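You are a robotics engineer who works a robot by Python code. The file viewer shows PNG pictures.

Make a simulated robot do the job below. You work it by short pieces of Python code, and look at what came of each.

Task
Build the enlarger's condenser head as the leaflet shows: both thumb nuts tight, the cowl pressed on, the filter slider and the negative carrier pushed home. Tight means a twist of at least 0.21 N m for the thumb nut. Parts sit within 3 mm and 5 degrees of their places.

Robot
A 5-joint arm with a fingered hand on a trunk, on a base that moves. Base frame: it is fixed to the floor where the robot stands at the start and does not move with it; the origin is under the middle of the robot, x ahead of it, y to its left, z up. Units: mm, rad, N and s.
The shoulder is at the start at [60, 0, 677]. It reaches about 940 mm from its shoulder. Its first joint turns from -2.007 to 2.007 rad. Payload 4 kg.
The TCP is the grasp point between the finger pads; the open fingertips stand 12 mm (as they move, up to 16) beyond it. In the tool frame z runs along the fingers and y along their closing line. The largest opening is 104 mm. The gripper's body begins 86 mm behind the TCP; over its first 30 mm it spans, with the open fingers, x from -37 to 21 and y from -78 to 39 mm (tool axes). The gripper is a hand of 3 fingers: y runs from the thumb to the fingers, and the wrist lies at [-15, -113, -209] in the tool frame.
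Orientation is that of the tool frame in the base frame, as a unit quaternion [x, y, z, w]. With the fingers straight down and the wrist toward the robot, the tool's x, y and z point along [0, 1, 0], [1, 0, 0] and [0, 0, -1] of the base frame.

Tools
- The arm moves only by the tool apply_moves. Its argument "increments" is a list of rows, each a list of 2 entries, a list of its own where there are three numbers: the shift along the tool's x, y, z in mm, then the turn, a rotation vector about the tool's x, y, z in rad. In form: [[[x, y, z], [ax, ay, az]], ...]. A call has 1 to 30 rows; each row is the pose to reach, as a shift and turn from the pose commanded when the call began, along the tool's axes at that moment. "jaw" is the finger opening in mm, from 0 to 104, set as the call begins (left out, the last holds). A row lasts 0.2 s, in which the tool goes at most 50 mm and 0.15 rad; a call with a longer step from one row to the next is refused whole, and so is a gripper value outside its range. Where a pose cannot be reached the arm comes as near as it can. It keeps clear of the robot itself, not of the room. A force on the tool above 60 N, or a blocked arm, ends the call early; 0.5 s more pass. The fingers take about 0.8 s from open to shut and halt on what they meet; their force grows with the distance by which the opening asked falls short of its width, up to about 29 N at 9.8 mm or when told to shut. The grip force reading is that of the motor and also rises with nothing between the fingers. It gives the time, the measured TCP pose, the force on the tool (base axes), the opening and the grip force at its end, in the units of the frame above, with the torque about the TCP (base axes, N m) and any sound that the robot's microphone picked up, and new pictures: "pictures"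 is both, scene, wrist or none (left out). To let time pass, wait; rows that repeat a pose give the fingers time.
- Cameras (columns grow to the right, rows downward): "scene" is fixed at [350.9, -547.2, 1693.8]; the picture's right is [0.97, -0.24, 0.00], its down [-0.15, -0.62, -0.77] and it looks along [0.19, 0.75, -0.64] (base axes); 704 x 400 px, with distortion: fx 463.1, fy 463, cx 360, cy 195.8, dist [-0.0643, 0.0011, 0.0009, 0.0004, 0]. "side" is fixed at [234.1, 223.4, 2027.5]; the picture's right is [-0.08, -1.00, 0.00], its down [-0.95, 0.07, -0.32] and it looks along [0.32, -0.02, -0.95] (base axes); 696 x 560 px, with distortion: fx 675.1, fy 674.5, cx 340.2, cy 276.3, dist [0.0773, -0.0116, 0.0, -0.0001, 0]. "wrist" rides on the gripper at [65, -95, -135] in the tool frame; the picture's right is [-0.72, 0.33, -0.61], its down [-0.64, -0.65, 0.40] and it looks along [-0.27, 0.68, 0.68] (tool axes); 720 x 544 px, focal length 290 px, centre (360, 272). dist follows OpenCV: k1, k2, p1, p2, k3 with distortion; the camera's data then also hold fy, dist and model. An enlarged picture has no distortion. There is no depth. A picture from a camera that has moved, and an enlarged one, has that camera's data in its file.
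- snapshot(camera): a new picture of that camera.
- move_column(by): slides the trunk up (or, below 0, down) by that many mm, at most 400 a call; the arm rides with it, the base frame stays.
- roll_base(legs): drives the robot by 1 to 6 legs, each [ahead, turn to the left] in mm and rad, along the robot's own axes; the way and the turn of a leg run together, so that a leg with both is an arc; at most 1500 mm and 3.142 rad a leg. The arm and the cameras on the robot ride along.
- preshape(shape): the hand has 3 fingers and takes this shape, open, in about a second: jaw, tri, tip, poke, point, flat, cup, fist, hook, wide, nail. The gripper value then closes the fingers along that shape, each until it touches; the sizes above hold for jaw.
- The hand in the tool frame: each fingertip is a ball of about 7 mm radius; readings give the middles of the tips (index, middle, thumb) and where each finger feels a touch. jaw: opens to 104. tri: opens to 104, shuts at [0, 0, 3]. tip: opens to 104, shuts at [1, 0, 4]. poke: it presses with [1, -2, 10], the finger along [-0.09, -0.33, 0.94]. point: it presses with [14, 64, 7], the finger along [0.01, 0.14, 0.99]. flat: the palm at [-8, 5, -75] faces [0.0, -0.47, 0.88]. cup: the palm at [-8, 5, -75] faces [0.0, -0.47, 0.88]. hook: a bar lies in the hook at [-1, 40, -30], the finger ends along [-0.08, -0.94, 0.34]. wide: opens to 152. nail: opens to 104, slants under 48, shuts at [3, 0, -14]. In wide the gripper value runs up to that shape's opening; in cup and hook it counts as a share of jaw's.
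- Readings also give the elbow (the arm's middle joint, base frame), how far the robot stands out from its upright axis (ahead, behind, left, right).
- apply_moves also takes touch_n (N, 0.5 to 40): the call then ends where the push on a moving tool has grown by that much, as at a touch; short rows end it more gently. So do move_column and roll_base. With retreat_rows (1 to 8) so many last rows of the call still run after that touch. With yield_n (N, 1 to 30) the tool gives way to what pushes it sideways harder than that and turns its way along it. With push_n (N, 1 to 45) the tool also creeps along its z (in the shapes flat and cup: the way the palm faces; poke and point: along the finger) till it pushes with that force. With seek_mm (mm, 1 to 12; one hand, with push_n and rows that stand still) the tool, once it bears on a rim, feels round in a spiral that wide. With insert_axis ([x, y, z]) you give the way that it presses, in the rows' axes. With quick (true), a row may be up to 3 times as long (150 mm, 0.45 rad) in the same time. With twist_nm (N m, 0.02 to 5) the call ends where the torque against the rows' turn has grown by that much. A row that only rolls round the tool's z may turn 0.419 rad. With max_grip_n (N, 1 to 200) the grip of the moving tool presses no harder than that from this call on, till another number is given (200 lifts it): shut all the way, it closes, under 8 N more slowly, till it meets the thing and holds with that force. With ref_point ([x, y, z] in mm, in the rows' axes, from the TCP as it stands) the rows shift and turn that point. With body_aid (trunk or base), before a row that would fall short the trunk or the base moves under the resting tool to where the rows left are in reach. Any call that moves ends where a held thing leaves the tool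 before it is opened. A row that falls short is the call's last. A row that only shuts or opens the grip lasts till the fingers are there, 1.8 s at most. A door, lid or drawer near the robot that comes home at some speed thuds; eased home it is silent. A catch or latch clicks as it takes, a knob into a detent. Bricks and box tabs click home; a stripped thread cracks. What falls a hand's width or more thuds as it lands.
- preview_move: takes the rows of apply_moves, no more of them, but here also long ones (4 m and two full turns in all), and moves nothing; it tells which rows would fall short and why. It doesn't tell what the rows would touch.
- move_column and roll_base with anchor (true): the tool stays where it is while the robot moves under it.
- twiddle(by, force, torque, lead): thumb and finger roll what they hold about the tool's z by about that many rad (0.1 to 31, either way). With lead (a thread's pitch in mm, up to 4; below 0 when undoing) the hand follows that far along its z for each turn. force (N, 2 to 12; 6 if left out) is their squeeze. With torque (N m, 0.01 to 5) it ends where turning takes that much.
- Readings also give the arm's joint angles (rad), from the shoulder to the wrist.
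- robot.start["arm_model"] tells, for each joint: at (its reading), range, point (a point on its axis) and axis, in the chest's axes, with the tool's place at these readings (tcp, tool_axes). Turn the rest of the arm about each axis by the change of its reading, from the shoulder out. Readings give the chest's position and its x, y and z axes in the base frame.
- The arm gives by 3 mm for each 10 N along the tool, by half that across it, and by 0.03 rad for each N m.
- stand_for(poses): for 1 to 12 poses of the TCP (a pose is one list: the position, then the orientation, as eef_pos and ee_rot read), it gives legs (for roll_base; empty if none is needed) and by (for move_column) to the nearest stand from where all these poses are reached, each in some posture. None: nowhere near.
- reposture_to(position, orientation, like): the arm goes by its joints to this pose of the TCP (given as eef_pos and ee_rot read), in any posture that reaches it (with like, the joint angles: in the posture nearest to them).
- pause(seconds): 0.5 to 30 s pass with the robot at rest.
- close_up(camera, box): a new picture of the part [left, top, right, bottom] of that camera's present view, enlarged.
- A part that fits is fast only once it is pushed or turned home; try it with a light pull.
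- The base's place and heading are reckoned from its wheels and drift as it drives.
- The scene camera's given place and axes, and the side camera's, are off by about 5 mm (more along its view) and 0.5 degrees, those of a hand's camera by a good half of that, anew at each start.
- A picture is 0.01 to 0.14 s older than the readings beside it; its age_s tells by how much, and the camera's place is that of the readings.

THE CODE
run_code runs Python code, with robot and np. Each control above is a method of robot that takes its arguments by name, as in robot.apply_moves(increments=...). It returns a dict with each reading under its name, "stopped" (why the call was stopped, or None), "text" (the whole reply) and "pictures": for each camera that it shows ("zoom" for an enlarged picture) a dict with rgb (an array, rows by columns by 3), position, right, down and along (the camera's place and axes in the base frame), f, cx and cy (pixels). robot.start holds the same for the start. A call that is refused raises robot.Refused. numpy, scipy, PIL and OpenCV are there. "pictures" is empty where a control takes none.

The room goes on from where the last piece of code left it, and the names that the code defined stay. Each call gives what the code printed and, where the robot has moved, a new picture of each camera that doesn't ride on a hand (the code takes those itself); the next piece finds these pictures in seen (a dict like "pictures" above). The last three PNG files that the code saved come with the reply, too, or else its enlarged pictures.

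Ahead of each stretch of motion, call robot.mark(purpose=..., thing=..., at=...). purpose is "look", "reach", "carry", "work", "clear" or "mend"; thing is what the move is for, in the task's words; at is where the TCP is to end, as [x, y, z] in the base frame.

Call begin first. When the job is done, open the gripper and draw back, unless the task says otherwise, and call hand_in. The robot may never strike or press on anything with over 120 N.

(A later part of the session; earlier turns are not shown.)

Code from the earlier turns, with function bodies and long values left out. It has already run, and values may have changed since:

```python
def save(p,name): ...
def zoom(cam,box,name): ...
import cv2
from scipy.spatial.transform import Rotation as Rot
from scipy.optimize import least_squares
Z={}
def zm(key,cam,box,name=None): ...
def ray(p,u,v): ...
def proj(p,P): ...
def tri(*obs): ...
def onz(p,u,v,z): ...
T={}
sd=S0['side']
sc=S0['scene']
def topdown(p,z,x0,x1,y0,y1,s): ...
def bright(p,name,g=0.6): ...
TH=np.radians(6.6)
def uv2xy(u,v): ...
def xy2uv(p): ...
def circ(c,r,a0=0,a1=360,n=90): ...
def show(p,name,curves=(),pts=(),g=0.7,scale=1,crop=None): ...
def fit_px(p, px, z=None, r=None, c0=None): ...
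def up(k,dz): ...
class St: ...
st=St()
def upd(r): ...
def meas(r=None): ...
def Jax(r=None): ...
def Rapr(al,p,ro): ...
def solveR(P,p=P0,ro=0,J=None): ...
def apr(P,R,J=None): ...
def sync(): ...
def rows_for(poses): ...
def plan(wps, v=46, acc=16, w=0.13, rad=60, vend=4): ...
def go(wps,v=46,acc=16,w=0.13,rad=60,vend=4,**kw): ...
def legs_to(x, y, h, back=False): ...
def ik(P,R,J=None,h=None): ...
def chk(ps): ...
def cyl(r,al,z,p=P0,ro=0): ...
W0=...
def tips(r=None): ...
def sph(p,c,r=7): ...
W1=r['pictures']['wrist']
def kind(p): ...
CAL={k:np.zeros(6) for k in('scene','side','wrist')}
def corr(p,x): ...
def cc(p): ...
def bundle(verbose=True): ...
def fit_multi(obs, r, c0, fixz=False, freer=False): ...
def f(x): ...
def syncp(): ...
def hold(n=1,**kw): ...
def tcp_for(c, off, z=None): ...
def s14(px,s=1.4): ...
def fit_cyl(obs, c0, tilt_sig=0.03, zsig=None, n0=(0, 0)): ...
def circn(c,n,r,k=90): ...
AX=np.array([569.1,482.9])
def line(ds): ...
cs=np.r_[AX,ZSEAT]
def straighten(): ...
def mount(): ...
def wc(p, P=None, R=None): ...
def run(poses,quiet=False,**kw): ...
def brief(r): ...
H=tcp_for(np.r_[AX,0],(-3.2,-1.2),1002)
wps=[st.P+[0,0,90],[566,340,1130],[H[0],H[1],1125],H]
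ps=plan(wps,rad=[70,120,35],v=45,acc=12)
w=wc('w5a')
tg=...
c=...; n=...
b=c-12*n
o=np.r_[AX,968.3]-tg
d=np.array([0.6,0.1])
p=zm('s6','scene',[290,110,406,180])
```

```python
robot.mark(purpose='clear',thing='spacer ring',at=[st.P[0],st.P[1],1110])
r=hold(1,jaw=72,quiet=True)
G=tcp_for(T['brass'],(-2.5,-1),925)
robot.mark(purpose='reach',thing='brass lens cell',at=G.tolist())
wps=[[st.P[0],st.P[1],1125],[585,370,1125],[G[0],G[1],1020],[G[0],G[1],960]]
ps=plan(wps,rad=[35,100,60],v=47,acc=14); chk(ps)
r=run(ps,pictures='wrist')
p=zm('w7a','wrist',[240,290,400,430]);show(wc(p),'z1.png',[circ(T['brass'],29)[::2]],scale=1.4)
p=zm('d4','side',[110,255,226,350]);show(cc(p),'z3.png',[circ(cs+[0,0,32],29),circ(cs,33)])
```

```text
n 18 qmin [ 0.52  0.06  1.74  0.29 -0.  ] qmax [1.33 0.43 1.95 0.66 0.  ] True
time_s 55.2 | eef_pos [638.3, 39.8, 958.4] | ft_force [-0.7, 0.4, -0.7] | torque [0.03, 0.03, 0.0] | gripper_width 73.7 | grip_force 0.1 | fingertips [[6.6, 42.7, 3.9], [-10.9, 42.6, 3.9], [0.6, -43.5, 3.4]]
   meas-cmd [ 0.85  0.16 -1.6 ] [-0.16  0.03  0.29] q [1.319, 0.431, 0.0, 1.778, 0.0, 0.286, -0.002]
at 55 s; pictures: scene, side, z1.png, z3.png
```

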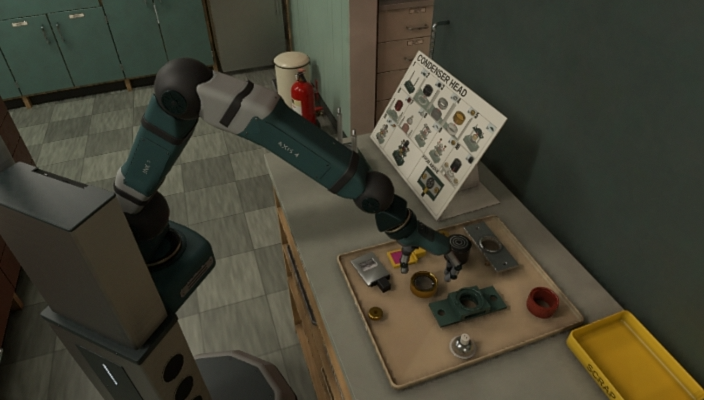

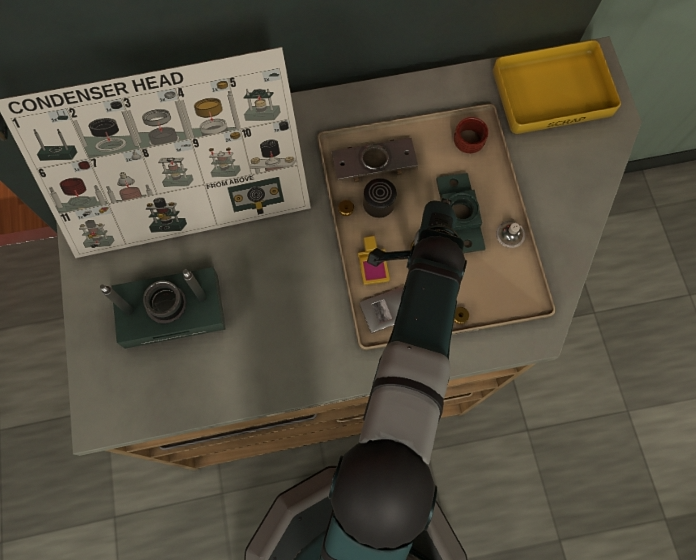

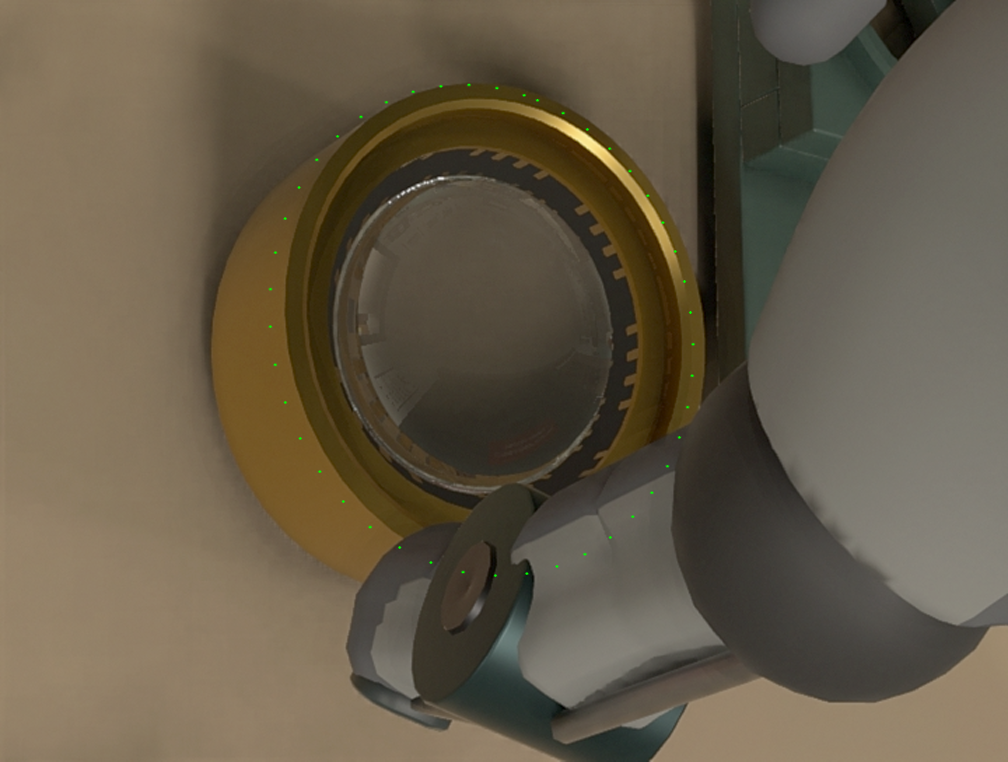

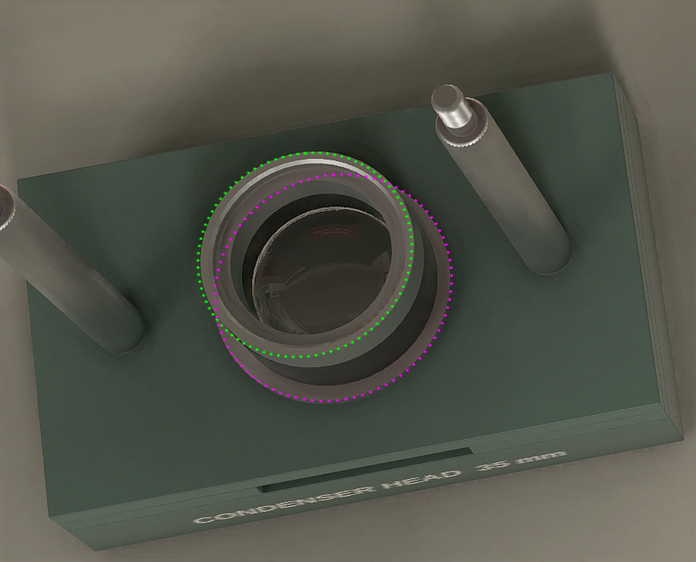

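```python
w=wc('w7a')
c,_=fit_cyl([(w,s14([(480,83),(286,300),(370,122),(620,155),(705,350),(340,470)]),29,0),(w,s14([(211,350),(260,205),(290,535)]),29,20)],T['brass'],tilt_sig=1e-4,zsig=1)
print(c-T['brass'])
G=tcp_for(c,(-2.5,-1),c[2]-4.5)
r=go([G],v=14,acc=8,vend=3,touch_n=6)
r=hold(2,jaw=0,max_grip_n=14)
if r['touch'][2] is not None and 45<r['gripper_width']<58:
    H=tcp_for(np.r_[AX,0],(-3.2,-0.5),1017)
    robot.mark(purpose='carry',thing='brass lens cell',at=[H[0],H[1],996])
    wps=[st.P+[0,0,90],[585,350,1135],[H[0],H[1],1130],H]
    ps=plan(wps,rad=[70,120,35],v=45,acc=12); chk(ps)
    r=run(ps,pictures='wrist')
    p=zm('w8a','wrist',[245,275,405,415]);show(wc(p),'z1.png',[circ(cs+[0,0,32],29)[::3],circ(cs,33)[::3]],scale=1.4)
    p=zm('s8','scene',[290,105,406,175]);show(cc(p),'z2.png',scale=3,crop=(220,110,460,360))
```

```text
cyl [636.15  35.82 928.39] tilt deg [ 0. -0.] sd [0.24 0.23 0.48] maxres 0.69
[ 0.57 -1.89 -0.33]
time_s 57.1 | eef_pos [639.0, 38.0, 923.8] | ft_force [0.1, 0.5, 0.1] | torque [0.01, -0.02, -0.03] | gripper_width 73.7 | grip_force 0.1 | fingertips [[6.6, 42.7, 3.9], [-10.9, 42.6, 3.9], [0.6, -43.5, 3.4]]
   meas-cmd [ 0.98  0.25 -0.09] [-0.1  -0.06  0.18] q [1.323, 0.492, 0.0, 1.801, 0.0, 0.201, 0.0]
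time_s 58.8 | eef_pos [638.8, 38.2, 923.9] | ft_force [-1.1, -0.1, 0.2] | mean force [0.03, 0.01, -0.17] | torque [-0.02, 0.03, 0.02] | gripper_width 50.5 | grip_force 13.6 | fingertips [[6.2, 27.8, 3.9], [-11.5, 28.1, 3.4], [0.5, -37.8, 3.2]] | touch [[5.8, 23.8, 4.2], [-9.2, 23.1, 3.7], [0.3, -32.6, 2.1]]
   meas-cmd [0.78 0.45 0.01] [0.   0.   0.18] q [1.323, 0.49, 0.0, 1.803, 0.0, 0.202, 0.0]
n 19 qmin [ 0.52  0.04  1.72  0.22 -0.  ] qmax [1.33 0.47 1.91 0.68 0.  ] True
time_s 63.0 | eef_pos [569.9, 487.0, 1016.7] | ft_force [-0.1, 0.1, -1.0] | torque [-0.02, -0.06, 0.04] | gripper_width 47.9 | grip_force 13.9 | fingertips [[6.2, 27.8, 3.9], [-11.5, 28.1, 3.4], [-0.9, -38.6, 3.7]] | touch [[5.4, 23.4, 3.4], [-9.9, 23.4, 4.2], [-1.2, -32.6, 2.8]]
   meas-cmd [ 1.65  0.97 -0.3 ] [ 0.13 -0.22 -0.08] q [0.515, 0.218, 0.0, 1.906, 0.0, 0.368, 0.002]
at 63 s; pictures: scene, side, z1.png, z2.png
```

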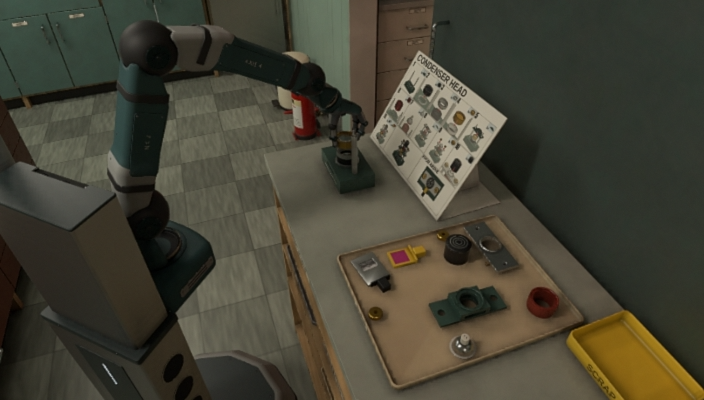

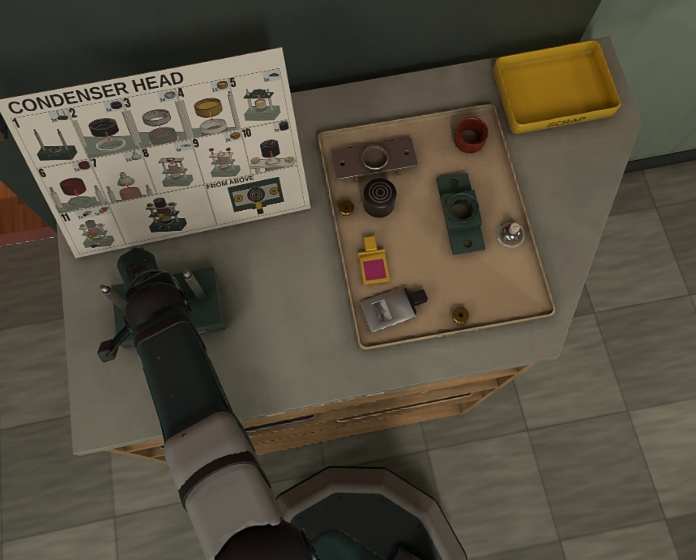

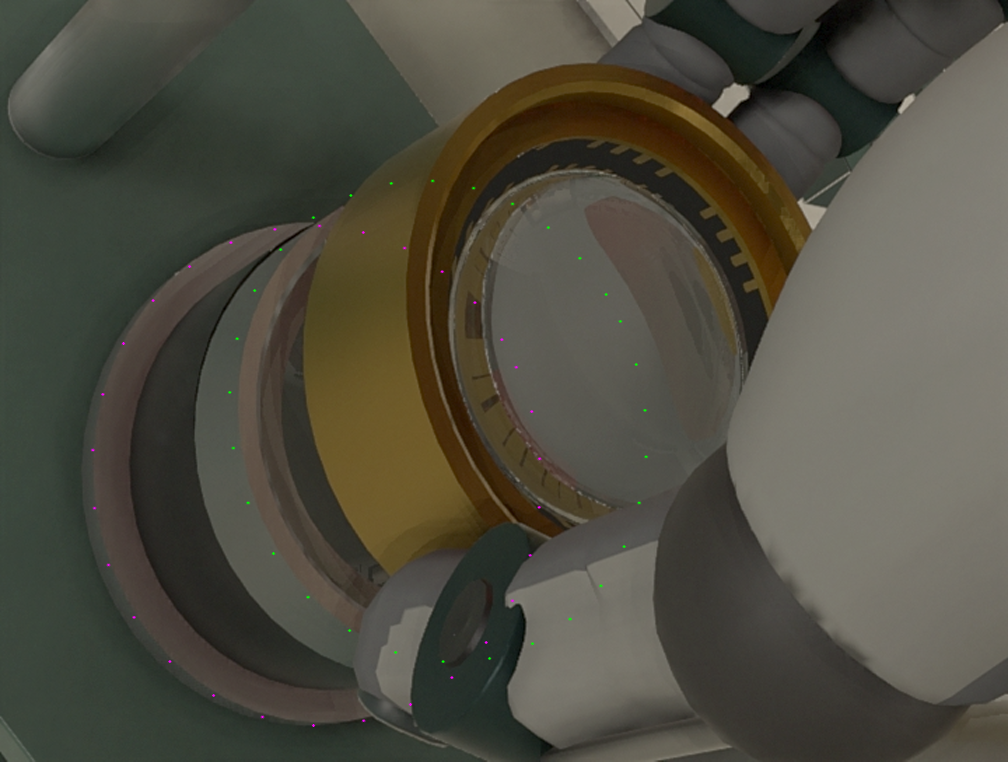

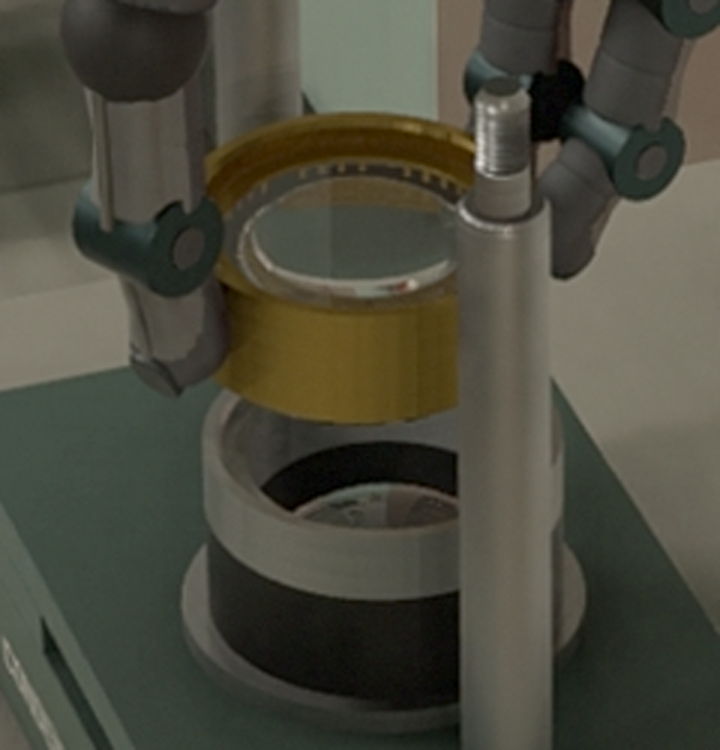

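```python
def sc3(px,s=3,o=(220,110)): return [((u+0.5)/s-0.5+o[0],(v+0.5)/s-0.5+o[1]) for u,v in px]
def shifted(p,o): q=dict(p);q['position']=np.array(p['position'])+o;return q
w=wc('w8a')
tg,_=fit_cyl([(w,s14([(239,420),(270,272),(300,585),(340,210)]),29,0),(w,s14([(195,430),(235,290),(260,612),(340,662)]),29,12),(w,s14([(129,470),(175,325),(200,635),(330,690)]),29,32)],np.r_[AX,980.3],tilt_sig=1e-4,zsig=1)
ts,_=fit_cyl([(cc('s8'),sc3([(385,598),(250,565),(203,505),(564,500)]),29,12)],np.r_[AX,980.3],tilt_sig=1e-4,zsig=0.01)
s_=shifted(cc('s8'),tg-ts)
c,n=fit_cyl([(w,s14([(595,63),(406,300),(500,90),(715,105),(805,215),(470,500)]),29,0),(w,s14([(303,350),(345,205),(370,550)]),29,20),(s_,sc3([(365,423)]),29,20),(s_,sc3([(370,112)]),29,0)],st.P+[0,0,4.5],zsig=1)
print('in tool',st.R.T@(c-st.P)); b=c-20*n; d=tg-b; print('need',d)
if np.abs(d[:2]).max()<5:
    e=d[:2]
    r=run(line([[*(e*0.6),-5],[*e,-10],[*e,-14],[*e,-17],[*e,-19.5],[*e,-21.5],[*e,-23.5],[*e,-25.5],[*e,-27]]),touch_n=4,pictures='wrist')
    p=zm('w9a','wrist',[245,275,405,415]);show(p,'z1.png',scale=1.4)
    p=zm('s9','scene',[290,105,406,175]);show(cc(p),'z2.png',[circ(cs+[0,0,52],29)],scale=3,crop=(220,110,460,360))
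```

```text
cyl [569.73 482.27 979.98] tilt deg [-0. -0.] sd [0.34 0.12 0.81] maxres 0.46
cyl [569.14 483.82 980.3 ] tilt deg [0. 0.] sd [0.15 0.22 0.01] maxres 0.35
cyl [ 567.9   482.88 1021.64] tilt deg [ 0.6  -1.49] sd [0.18 0.14 0.17] maxres 0.37
in tool [-2.72 -1.61 -4.64]
need [  2.04  -1.13 -21.67]
stopped stopped in row 9: the force on the tool changed by as much as was asked; the commanded pose now lies on the row's line, as far along as the tool got | time_s 65.3 | eef_pos [571.8, 485.5, 994.7] | ft_force [0.4, 0.1, -0.1] | torque [0.02, -0.02, 0.0] | gripper_width 41.9 | grip_force 13.3 | fingertips [[6.1, 25.4, 3.5], [-10.8, 24.4, 4.0], [-0.6, -34.4, 3.0]] | touch [[5.3, 23.0, 4.1], [-8.4, 22.7, 9.7], [-0.7, -33.2, 3.3]]
   meas-cmd [0. 0. 0.] [ 0.07 -0.32  0.02] q [0.517, 0.25, 0.0, 1.93, 0.0, 0.311, -0.002]
at 65 s; pictures: scene, side, z1.png, z2.png
```

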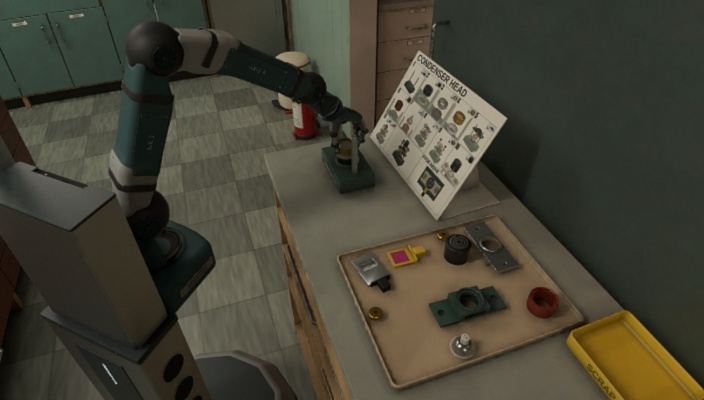

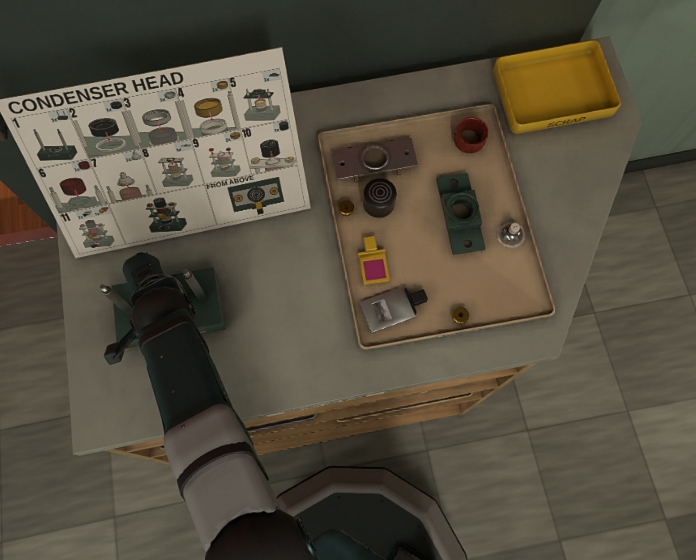

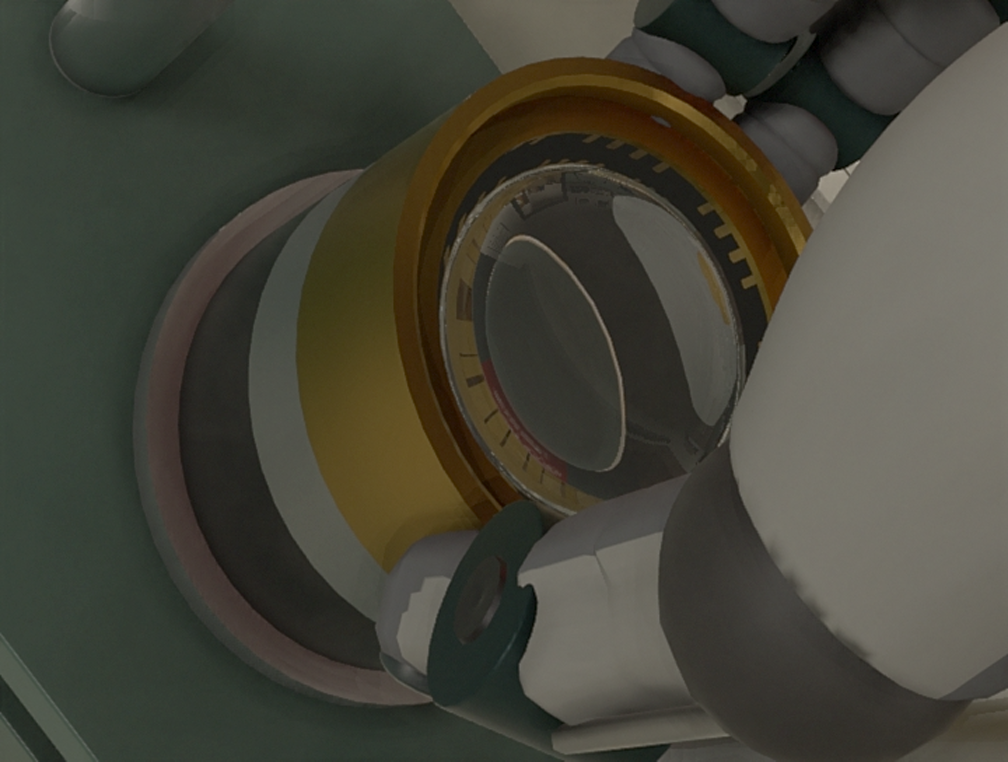

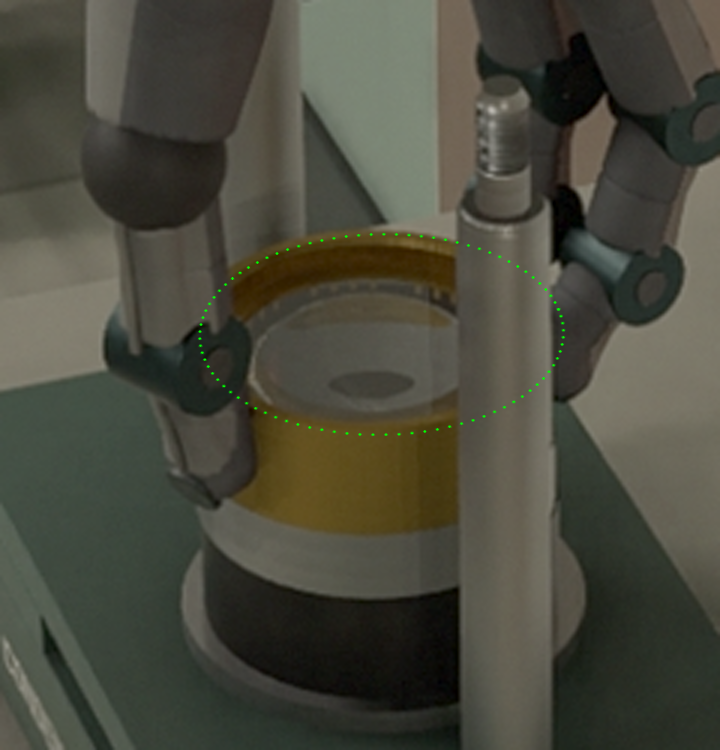

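```python
robot.mark(purpose='clear',thing='brass lens cell',at=[st.P[0],st.P[1],1140])
r=hold(1,jaw=76,quiet=True)
r=go([[st.P[0],st.P[1],1140]],v=45,acc=14,pictures='wrist')
p=zm('s9','scene',[290,105,406,175]);show(cc(p),'z2.png',[circ(cs+[0,0,52],29),circ(cs,33)],scale=3,crop=(220,110,460,360))
sdc=cc(sd)
for nm,uv in {'FL':(73,451),'FR':(557,356),'R2':(640,125),'BR':(610,38)}.items(): print(nm,xy2uv(onz(sdc,*uv,902)))
print('wall',xy2uv(onz(sdc,640,165,0)),xy2uv(onz(sdc,696,155,0)))
show(W0,'z1.png',crop=(520,150,720,330),scale=4);show(W1,'z3.png',crop=(480,0,720,290),scale=3)
# slot of the green block
def onplane(p,u,v,P,n): o,d=ray(p,u,v);return o+d*((P-o)@n)/(d@n)
gn=np.array([np.cos(np.radians(94.25)),np.sin(np.radians(94.25)),0])
for uv in [(197,207),(195,222),(301,179),(298,194),(80,265),(79,258)]: print(onplane(cc('t4_sc'),*uv,(T['gbNR']+T['gbFR'])/2,gn))
```

```text
time_s 68.4 | eef_pos [570.4, 486.1, 1139.7] | ft_force [0.2, -0.1, 0.5] | torque [0.0, 0.01, 0.02] | gripper_width 77.6 | grip_force 0.1 | fingertips [[6.4, 45.7, 4.8], [-11.1, 45.3, 4.2], [-0.3, -45.9, 2.5]]
   meas-cmd [-1.4  0.6 -0.3] [ 0.13 -0.22  0.03] q [0.517, 0.119, 0.0, 1.67, 0.0, 0.703, 0.0]
FL [421.36 593.33]
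FR [ 417.95 -209.76]
R2 [ 810.25 -486.82]
BR [1005.21 -491.49]
wall [1109.73 -985.98] [ 1107.98 -1173.17]
[685.47 -63.5  926.1 ]
[686.27 -63.44 915.69]
[732.76 -59.99 924.71]
[733.43 -59.94 914.36]
[636.11 -67.17 908.67]
[635.02 -67.25 913.94]
at 68 s; pictures: scene, side, z2.png, z1.png, z3.png
```

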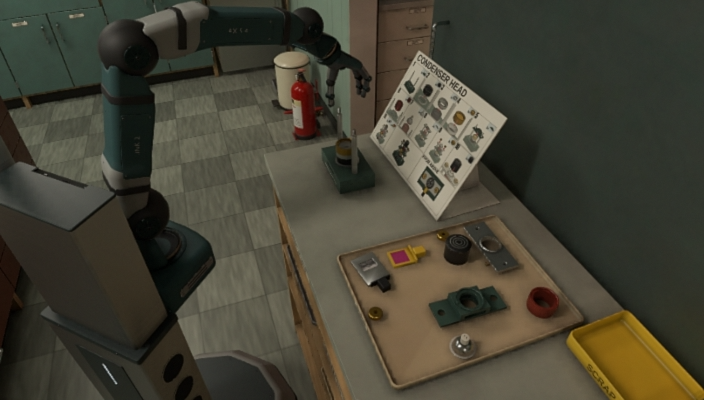

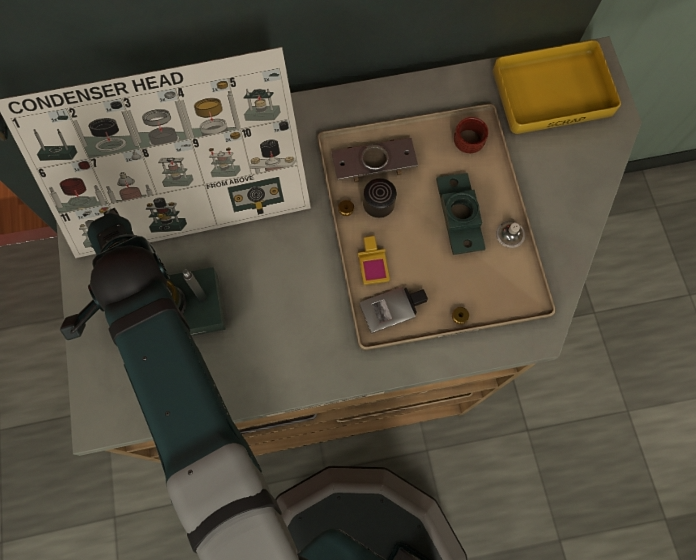

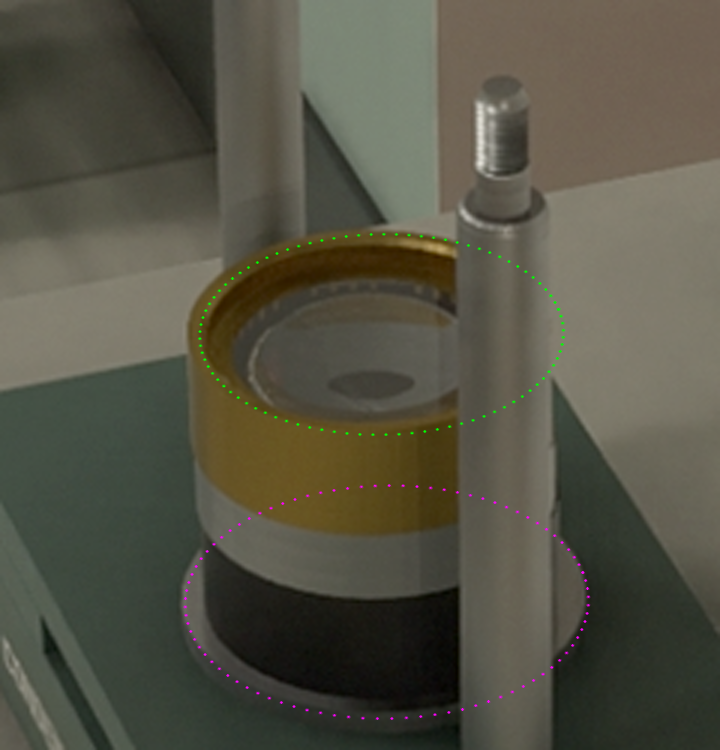

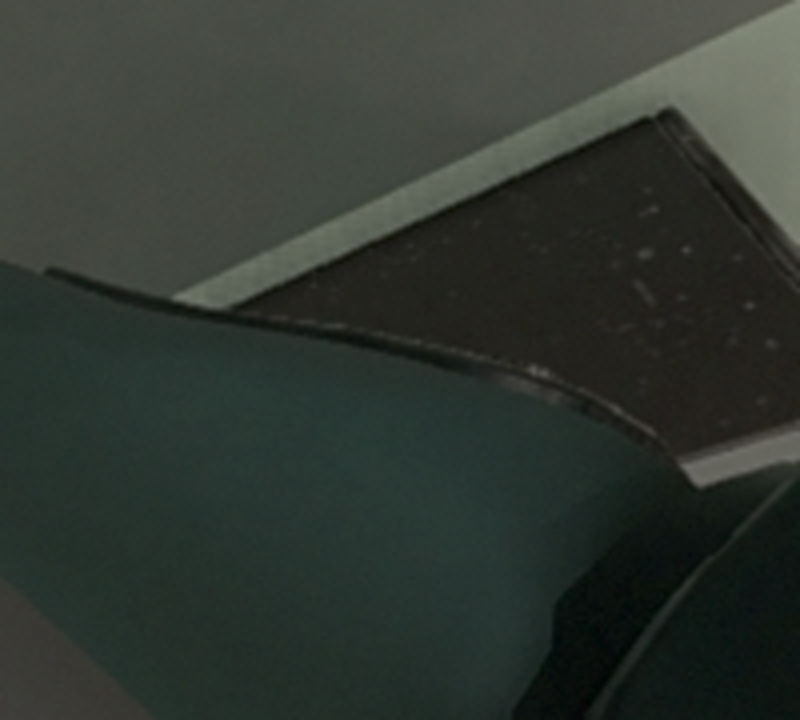

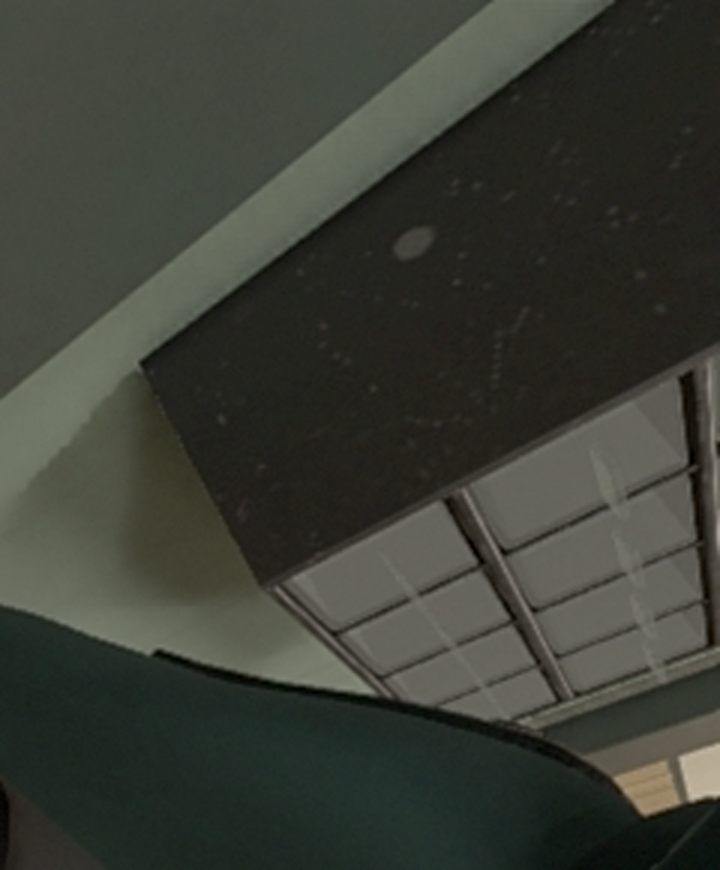

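```python
eu=np.array([np.cos(TH),np.sin(TH),0]);ev=np.array([-np.sin(TH),np.cos(TH),0])
for U in (1110,1125):
    a=onplane(cc(W1),527,121,eu*U,eu);b=onz(cc(W1),569,196,a[2]);e=onz(cc(W1),607,230,a[2]);t=onplane(cc(W0),687,177,eu*U,eu)
    bb=onplane(cc(W1),569,196,a,ev)
    print(xy2uv(a),a[2],'front',xy2uv(b),xy2uv(bb),bb[2],'further',xy2uv(e),'top',xy2uv(t),t[2], 'side cam',xy2uv(onplane(sdc,692,6,eu*U,eu)),onplane(sdc,692,6,eu*U,eu)[2])
print(st.r['stands out'],st.r['robot x, y, heading'])
```

```text
[1110.   -583.84] 1046.8932876807553 front [ 950.31 -594.51] [ 945.2  -583.84] 1048.1807152563538 further [ 953.66 -824.2 ] top [1110.   -586.48] 1347.9852132044566 side cam [1110.   -741.91] 804.2252091042706
[1125.   -602.29] 1044.6194687173042 front [ 959.34 -613.36] [ 954.04 -602.29] 1045.9550436973664 further [ 962.81 -851.63] top [1125.   -608.98] 1350.6657608343469 side cam [1125.   -758.42] 782.6838014909338
[604.0, 286.0, 326.0, 326.0] [41.1, 203.4, 0.944]
at 68 s; pictures: none, as the robot has not moved
```

```python
def sim_legs(pose,legs,n=20):
    x,y,h=pose;out=[]
    for d,t in legs:
        for i in range(n):
            hm=h+t/n/2;x+=d/n*np.cos(hm);y+=d/n*np.sin(hm);h+=t/n;out.append((x,y,h))
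    return np.array(out)
TAB=np.array([[420,594],[419,-210],[810,-487],[1005,-491],[1005,594]],float)
CAB=np.array([[945,-580],[945,-1100],[1110,-1100],[1110,-580]],float)
def dpoly(q,poly):
    return -cv2.pointPolygonTest(poly.astype(np.float32).reshape(-1,1,2),(float(q[0]),float(q[1])),True)
def clearance(tr):
    a=min(dpoly(xy2uv(p),TAB) for p in tr)
    b=min(dpoly(xy2uv(p[:2]+np.array([[np.cos(p[2]),-np.sin(p[2])],[np.sin(p[2]),np.cos(p[2])]])@c),CAB) for p in tr for c in np.array([[-286,130],[-286,-130],[160,180],[160,-180]]))
    return a,b
def Jof(p): return p[:2]+60*np.array([np.cos(p[2]),np.sin(p[2])])
def Jfor(P,psi,d):
    y=np.array([np.cos(psi),np.sin(psi)]);x=np.array([-y[1],y[0]]);return np.array(P[:2])-15.1*x-d*y
def base_now(): 
    ch=np.array(st.r['chest position']);a=st.r['chest axes'][0];rx=st.r['robot x, y, heading']
    return np.array([(ch[0]+rx[0])/2,(ch[1]+rx[1])/2,(np.arctan2(a[1],a[0])+rx[2])/2 if abs(np.arctan2(a[1],a[0])-rx[2])<1 else rx[2]])
GC=np.mean([T[k] for k in('gbNL','gbNR','gbFL','gbFR')],0);gd=T['ghF']-T['ghN'];PSI_G=np.arctan2(gd[1],gd[0])+np.pi/2;print(GC,np.degrees(PSI_G))
p0=base_now();print(p0,xy2uv(p0),np.degrees(p0[2]-TH))
Jt=Jfor(GC+2.5*np.array([-np.sin(PSI_G),np.cos(PSI_G),0]),PSI_G,745);print('J',Jt,xy2uv(Jt))
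t1=TH+np.pi/2-p0[2]
def mk(x): return [[-80,t1],[x[0],0],[-380*np.radians(53),np.radians(53)],[x[1],0],[-110,np.radians(-36)]]
s=least_squares(lambda x:Jof(sim_legs(p0,mk(x))[-1])-Jt,[-330,-500]);legs=[[float(a),float(b)] for a,b in mk(s.x)];tr=sim_legs(p0,legs)
print(legs,'clear',clearance(tr),'end',xy2uv(tr[-1]),np.degrees(tr[-1,2]-TH))
```

```text
[707.14 -33.1  932.16] 94.3058081807676
[ 42.65 201.25   0.94] [ 65.5  195.01] 47.39769687717241
J [ 775.64 -775.06] [ 681.42 -859.07]
[[-80.0, 0.7435504584260038], [-308.53697424460483, 0.0], [-351.50931135165797, 0.9250245035569946], [-561.5466738969349, 0.0], [-110.0, -0.6283185307179586]] clear (356.65374080501743, -4.65740966796875) end [ 698.96 -916.45] 107.00000000000013
at 68 s; pictures: none, as the robot has not moved
```

```python
best=[]
for d in (735,750,765):
  Jt=Jfor(GC+2.5*np.array([-np.sin(PSI_G),np.cos(PSI_G),0]),PSI_G,d)
  for th2 in (50,56,62,70):
    for R2 in (250,380):
      for L3,hf in ((60,110),(120,110),(200,110),(60,125),(0,110)):
        mk=lambda x:[[-80,t1],[x[0],0],[-R2*np.radians(th2),np.radians(th2)],[x[1],0],[-L3,np.radians(hf-90-th2)]]
        s=least_squares(lambda x:Jof(sim_legs(p0,mk(x),6)[-1])-Jt,[-330,-500]);lg=[[float(a),float(b)] for a,b in mk(s.x)];tr=sim_legs(p0,lg,10)
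        a,b=clearance(tr);best.append((min(a-326,b),d,th2,R2,L3,hf,a,b,lg))
best.sort(key=lambda t:-t[0])
for b in best[:8]: print(np.round(b[:8]),np.round(b[8],2).tolist())
```

```text
[ 12. 765.  56. 380. 200. 110. 359.  12.] [[-80.0, 0.74], [-334.03, 0.0], [-371.41, 0.98], [-452.56, 0.0], [-200.0, -0.63]]
[ 12. 765.  56. 250. 200. 110. 359.  12.] [[-80.0, 0.74], [-403.23, 0.0], [-244.35, 0.98], [-521.76, 0.0], [-200.0, -0.63]]
[ 11. 750.  56. 380. 200. 110. 359.  11.] [[-80.0, 0.74], [-318.64, 0.0], [-371.41, 0.98], [-453.28, 0.0], [-200.0, -0.63]]
[ 11. 750.  56. 250. 200. 110. 359.  11.] [[-80.0, 0.74], [-387.83, 0.0], [-244.35, 0.98], [-522.48, 0.0], [-200.0, -0.63]]
[ 10. 735.  56. 380. 200. 110. 347.  10.] [[-80.0, 0.74], [-303.24, 0.0], [-371.41, 0.98], [-454.01, 0.0], [-200.0, -0.63]]
[ 10. 735.  56. 250. 200. 110. 347.  10.] [[-80.0, 0.74], [-372.44, 0.0], [-244.35, 0.98], [-523.21, 0.0], [-200.0, -0.63]]
[  7. 765.  62. 380. 200. 110. 359.   7.] [[-80.0, 0.74], [-396.43, 0.0], [-411.2, 1.08], [-378.06, 0.0], [-200.0, -0.73]]
[  7. 765.  62. 250. 200. 110. 359.   7.] [[-80.0, 0.74], [-474.65, 0.0], [-270.53, 1.08], [-456.28, 0.0], [-200.0, -0.73]]
at 68 s; pictures: none, as the robot has not moved
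```

```python
p=corr(sc,CAL['scene']);show(p,'z1.png',crop=(0,90,140,400),scale=4,g=0.5,curves=[np.array([[*uv2xy(u,v),0] for v in np.arange(0,2500,25)]) for u in (-400,-600,-800)])
```

```text
at 68 s; pictures: z1.png
```

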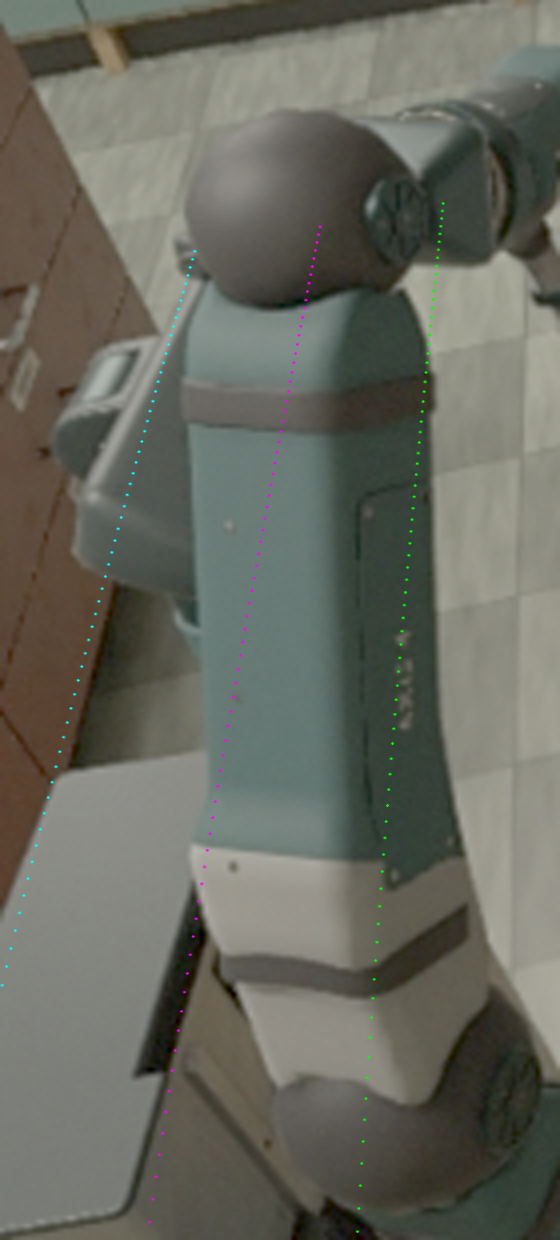

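```python
Jt=Jfor(GC+2.5*np.array([-np.sin(PSI_G),np.cos(PSI_G),0]),PSI_G,735)
robot.mark(purpose='reach',thing='green filter plate',at=[float(GC[0]),float(GC[1]),925])
r=upd(robot.roll_base(legs=[[0,float(TH+np.radians(-62)-p0[2])]],anchor=True)); print(r['text'])
```

```text
time_s: 70.9
eef_pos: [570.3, 487.0, 1139.4]
ee_rot: [0.541, 0.841, 0.003, -0.003]
ft_force: [0.6, 0.2, 0.7]
torque: [-0.01, 0.0, 0.03]
gripper_width: 77.6
grip_force: 0.1
shape: jaw
fingertips: [[6.4, 45.7, 4.8], [-11.1, 45.3, 4.2], [-0.3, -45.9, 2.5]]
joint angles: [0.337, 0.108, 0.0, 1.686, 0.0, 0.698, 0.014]
elbow: [154.4, 272.6, 1390.4]
trunk travel left (down, up): [-570.0, 420.0]
robot x, y, heading: [46.8, 193.4, 0.778]
stands out: [644.0, 286.0, 326.0, 326.0]
chest position: [44.1, 199.2, 1056.1]
chest axes: [[0.7134, 0.7008, 0.0], [-0.7008, 0.7134, -0.0001], [0.0, 0.0001, 1.0]]
cut short: leg 1
at 71 s; pictures: scene, side
```

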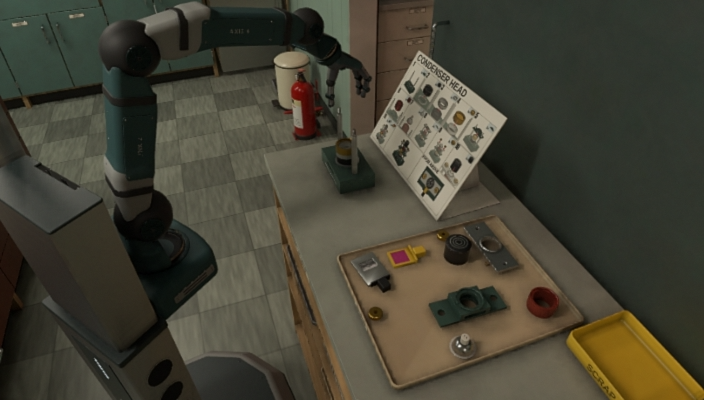

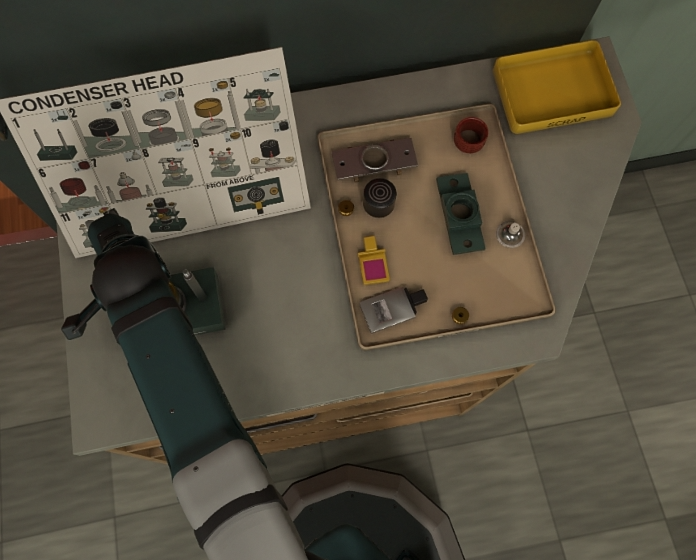

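```python
def base_now():
    ch=np.array(st.r['chest position']);a=st.r['chest axes'][0];return np.array([ch[0],ch[1],np.arctan2(a[1],a[0])])
def resync():
    P,R=meas();al,p,ro=apr(P,R);st.P=P;st.R=R
sync();p0=base_now();h=np.degrees(p0[2])
wps=[cyl(535,a,1145) for a in np.linspace(45,h+80,5)]
r=go(wps,v=49,w=0.14,rad=200,acc=20,vend=8)
p0=base_now();t1=TH+np.radians(-94)-p0[2]
mk=lambda x:[[0,t1],[x[0],0],[380*np.radians(59),np.radians(59)],[x[1],0],[100,np.radians(42)]]
s=least_squares(lambda x:Jof(sim_legs(p0,mk(x))[-1])-Jt,[330,500]);legs=[[float(a),float(b)] for a,b in mk(s.x)];tr=sim_legs(p0,legs)
cl=clearance(tr);print(legs,'clear',cl,'end',xy2uv(tr[-1]),np.degrees(tr[-1,2]-TH))
```

```text
time_s 75.5 | eef_pos [-215.5, 681.0, 1143.0] | ft_force [0.4, 0.2, -0.7] | torque [0.0, 0.0, 0.02] | gripper_width 77.6 | grip_force 0.1 | fingertips [[6.4, 45.7, 4.8], [-11.1, 45.3, 4.2], [-0.3, -45.9, 2.5]]
   meas-cmd [ 0.54 -1.21 -2.  ] [-0.01 -0.36  0.37] q [-1.368, 0.082, 0.0, 1.703, 0.0, 0.712, -0.007]
[[0.0, -2.3019766152764842], [456.7773337284848, 0.0], [391.30281829712874, 1.0297442586766545], [404.58092851944417, 0.0], [100.0, 0.7330382858376184]] clear (352.79751942407086, 141.99273681640625) end [ 622.26 -856.39] 6.99999999999997
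at 75 s; pictures: scene, side
```

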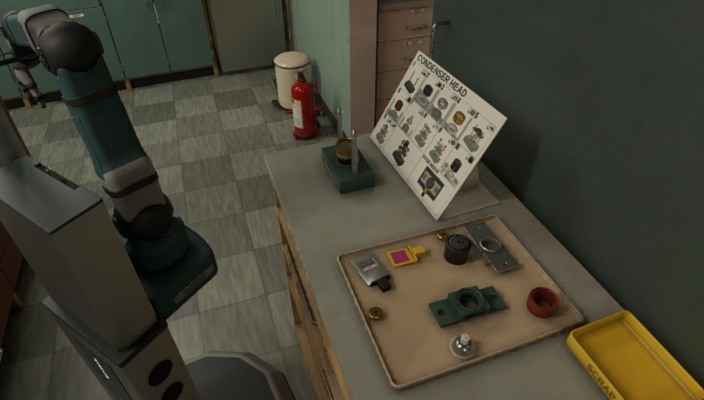

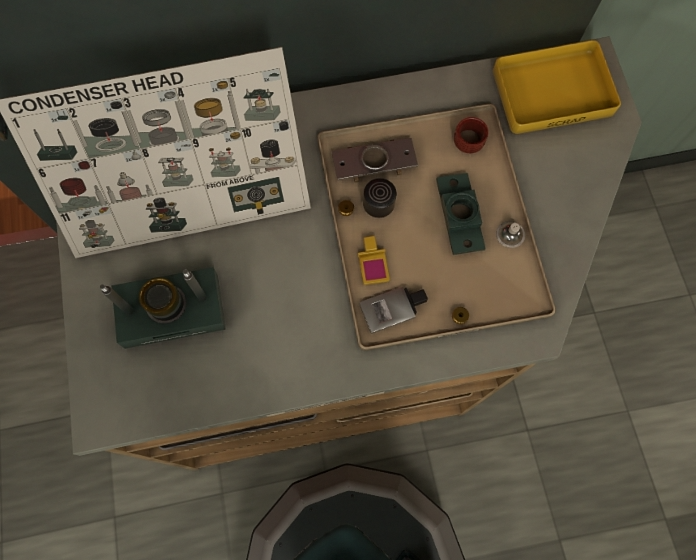

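```python
def hand_track(tr):
    p0=base_now();P,R=meas();out=[]
    M0=Rot.from_euler('z',-p0[2]).as_matrix()
    loc=[M0@(P+R@np.array(q)-[p0[0],p0[1],0]) for q in ([0,70,0],[0,-70,0],[80,-95,-135])]
    for p in tr:
        M=Rot.from_euler('z',p[2]).as_matrix();out.append([xy2uv(M@l+[p[0],p[1],0]) for l in loc])
    return np.array(out)
mk=lambda x:[[0,t1],[x[0],0],[x[1],np.radians(94)]]
s=least_squares(lambda x:Jof(sim_legs(p0,mk(x))[-1])-Jt,[330,900]);legs=[[float(a),float(b)] for a,b in mk(s.x)];tr=sim_legs(p0,legs)
cl=clearance(tr);ht=hand_track(tr);print(legs,'clear',cl,'end',xy2uv(tr[-1]),np.degrees(tr[-1,2]-TH),'hand max u',ht[:,:,0].max(),ht[-1,0])
if cl[0]>345 and cl[1]>60 and ht[:,:,0].max()<860:
    r=upd(robot.roll_base(legs=legs));print(r['text']);sync();print(base_now(),tr[-1])
    W=robot.snapshot(camera='wrist')['pictures']['wrist'];Z['W10']=W
    show(wc(W),'z1.png',[circ(T[k],29) for k in ['red','cowl','gring']],pts=[T[k] for k in('ghN','ghF','thL','thR','lamptop','nut2')],scale=1.5)
```

```text
[[0.0, -2.3019766152764842], [416.4638774277628, 0.0], [960.4559872660119, 1.6406094968746698]] clear (352.79751942407086, 163.18377685546875) end [ 621.82 -849.08] 2.2263882770244617e-14 hand max u 788.1033270279904 [ 787.95 -254.81]
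time_s: 90.8
eef_pos: [742.4, -330.5, 1143.8]
ee_rot: [0.388, 0.922, -0.001, 0.0]
ft_force: [-0.1, 0.1, 0.8]
torque: [0.01, 0.01, 0.01]
gripper_width: 77.6
grip_force: 0.2
shape: jaw
fingertips: [[6.4, 45.7, 4.8], [-11.1, 45.3, 4.2], [-0.3, -45.9, 2.5]]
joint angles: [-1.368, 0.082, 0.0, 1.705, 0.0, 0.71, -0.003]
elbow: [416.4, -668.4, 1390.8]
trunk travel left (down, up): [-570.0, 420.0]
robot x, y, heading: [322.3, -678.7, -0.6]
stands out: [286.0, 286.0, 595.0, 326.0]
chest position: [323.3, -680.2, 1056.2]
chest axes: [[0.8269, -0.5624, 0.0], [0.5624, 0.8269, -0.0002], [0.0001, 0.0002, 1.0]]
stops so far: 1
stopped in leg 3: the robot was blocked (the scanner: something stands in the base's way); the commanded pose is now the measured one
[ 323.3 -680.2   -0.6] [ 715.29 -771.98    0.12]
at 91 s; pictures: scene, side, z1.png
```

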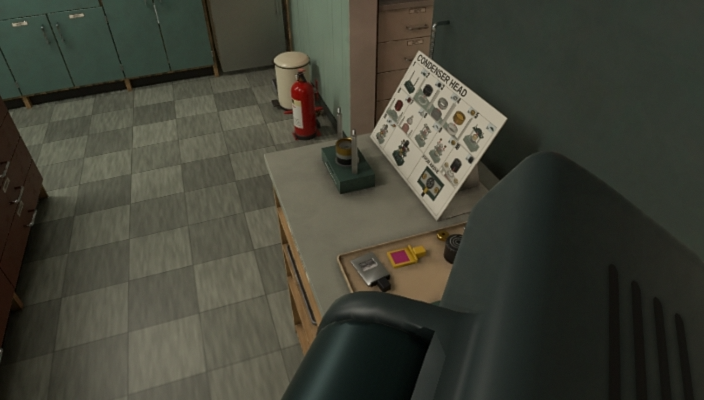

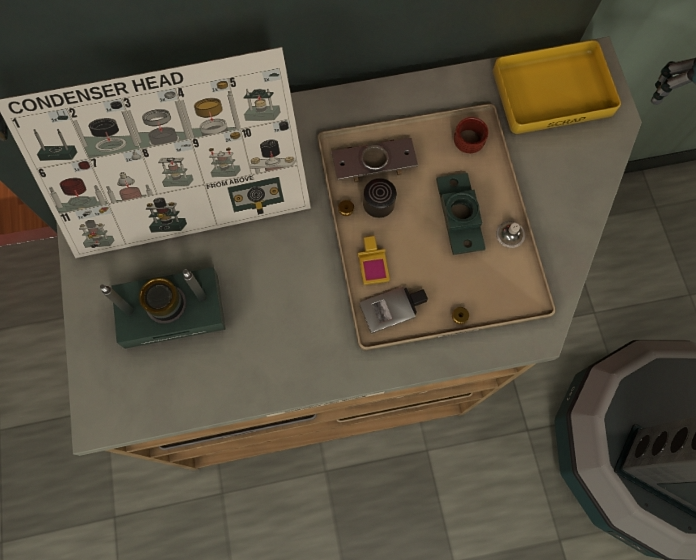

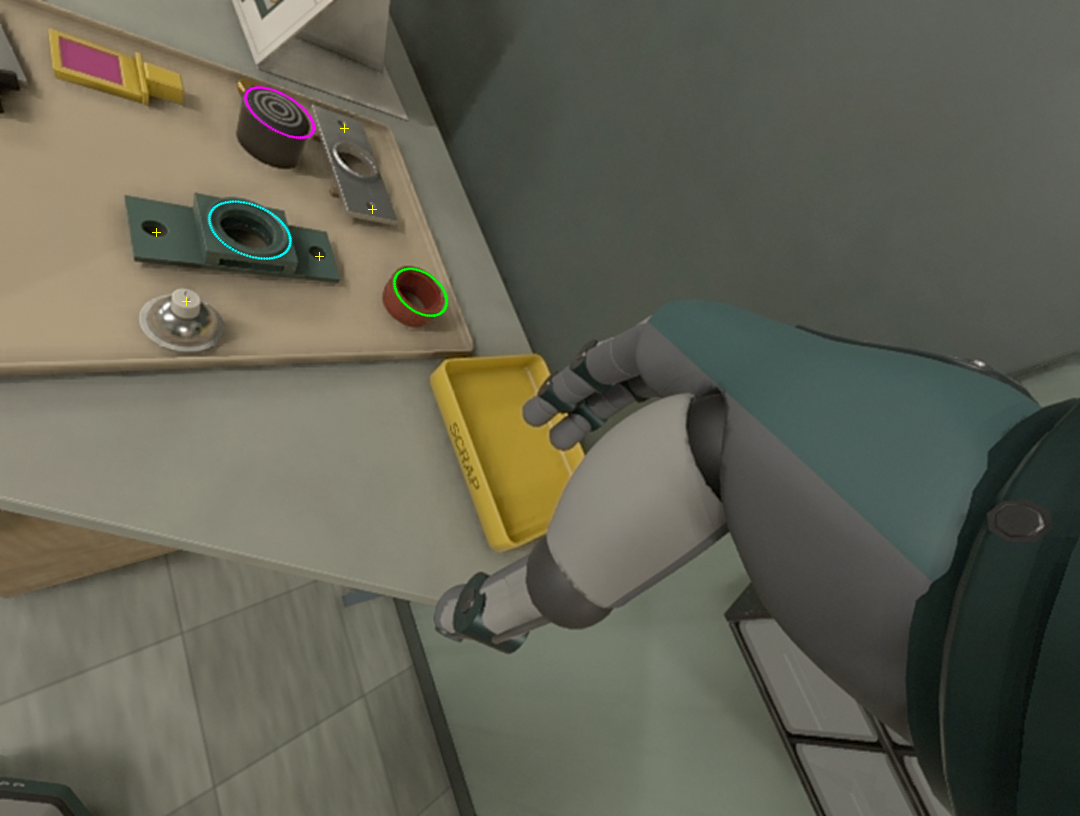

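```python
ws=[(r['time_s'],r['pictures']['wrist']) for r in st.log if 'wrist' in r['pictures']]
print([t for t,_ in ws])
def floor_marks():
    b=base_now();out=[circ([b[0],b[1],0],286),circ([715,-772,0],326)]
    return out
w39=[p for t,p in ws if abs(t-39.6)<0.1][0];w55=[p for t,p in ws if abs(t-55.2)<0.1][0]
show(cc(w39),'z1.png',floor_marks(),scale=1.5,g=0.55);show(cc(W1),'z2.png',floor_marks(),scale=1.5,g=0.55)
p=zm('a','side',[496,140,696,560]);show(cc(p),'z3.png',floor_marks(),scale=1.5,g=0.55)
```

```text
[19.0, 21.5, 24.7, 26.0, 31.1, 33.6, 39.6, 42.9, 47.6, 50.1, 55.2, 63.0, 65.3, 68.4]
at 91 s; pictures: z1.png, z2.png, z3.png
```

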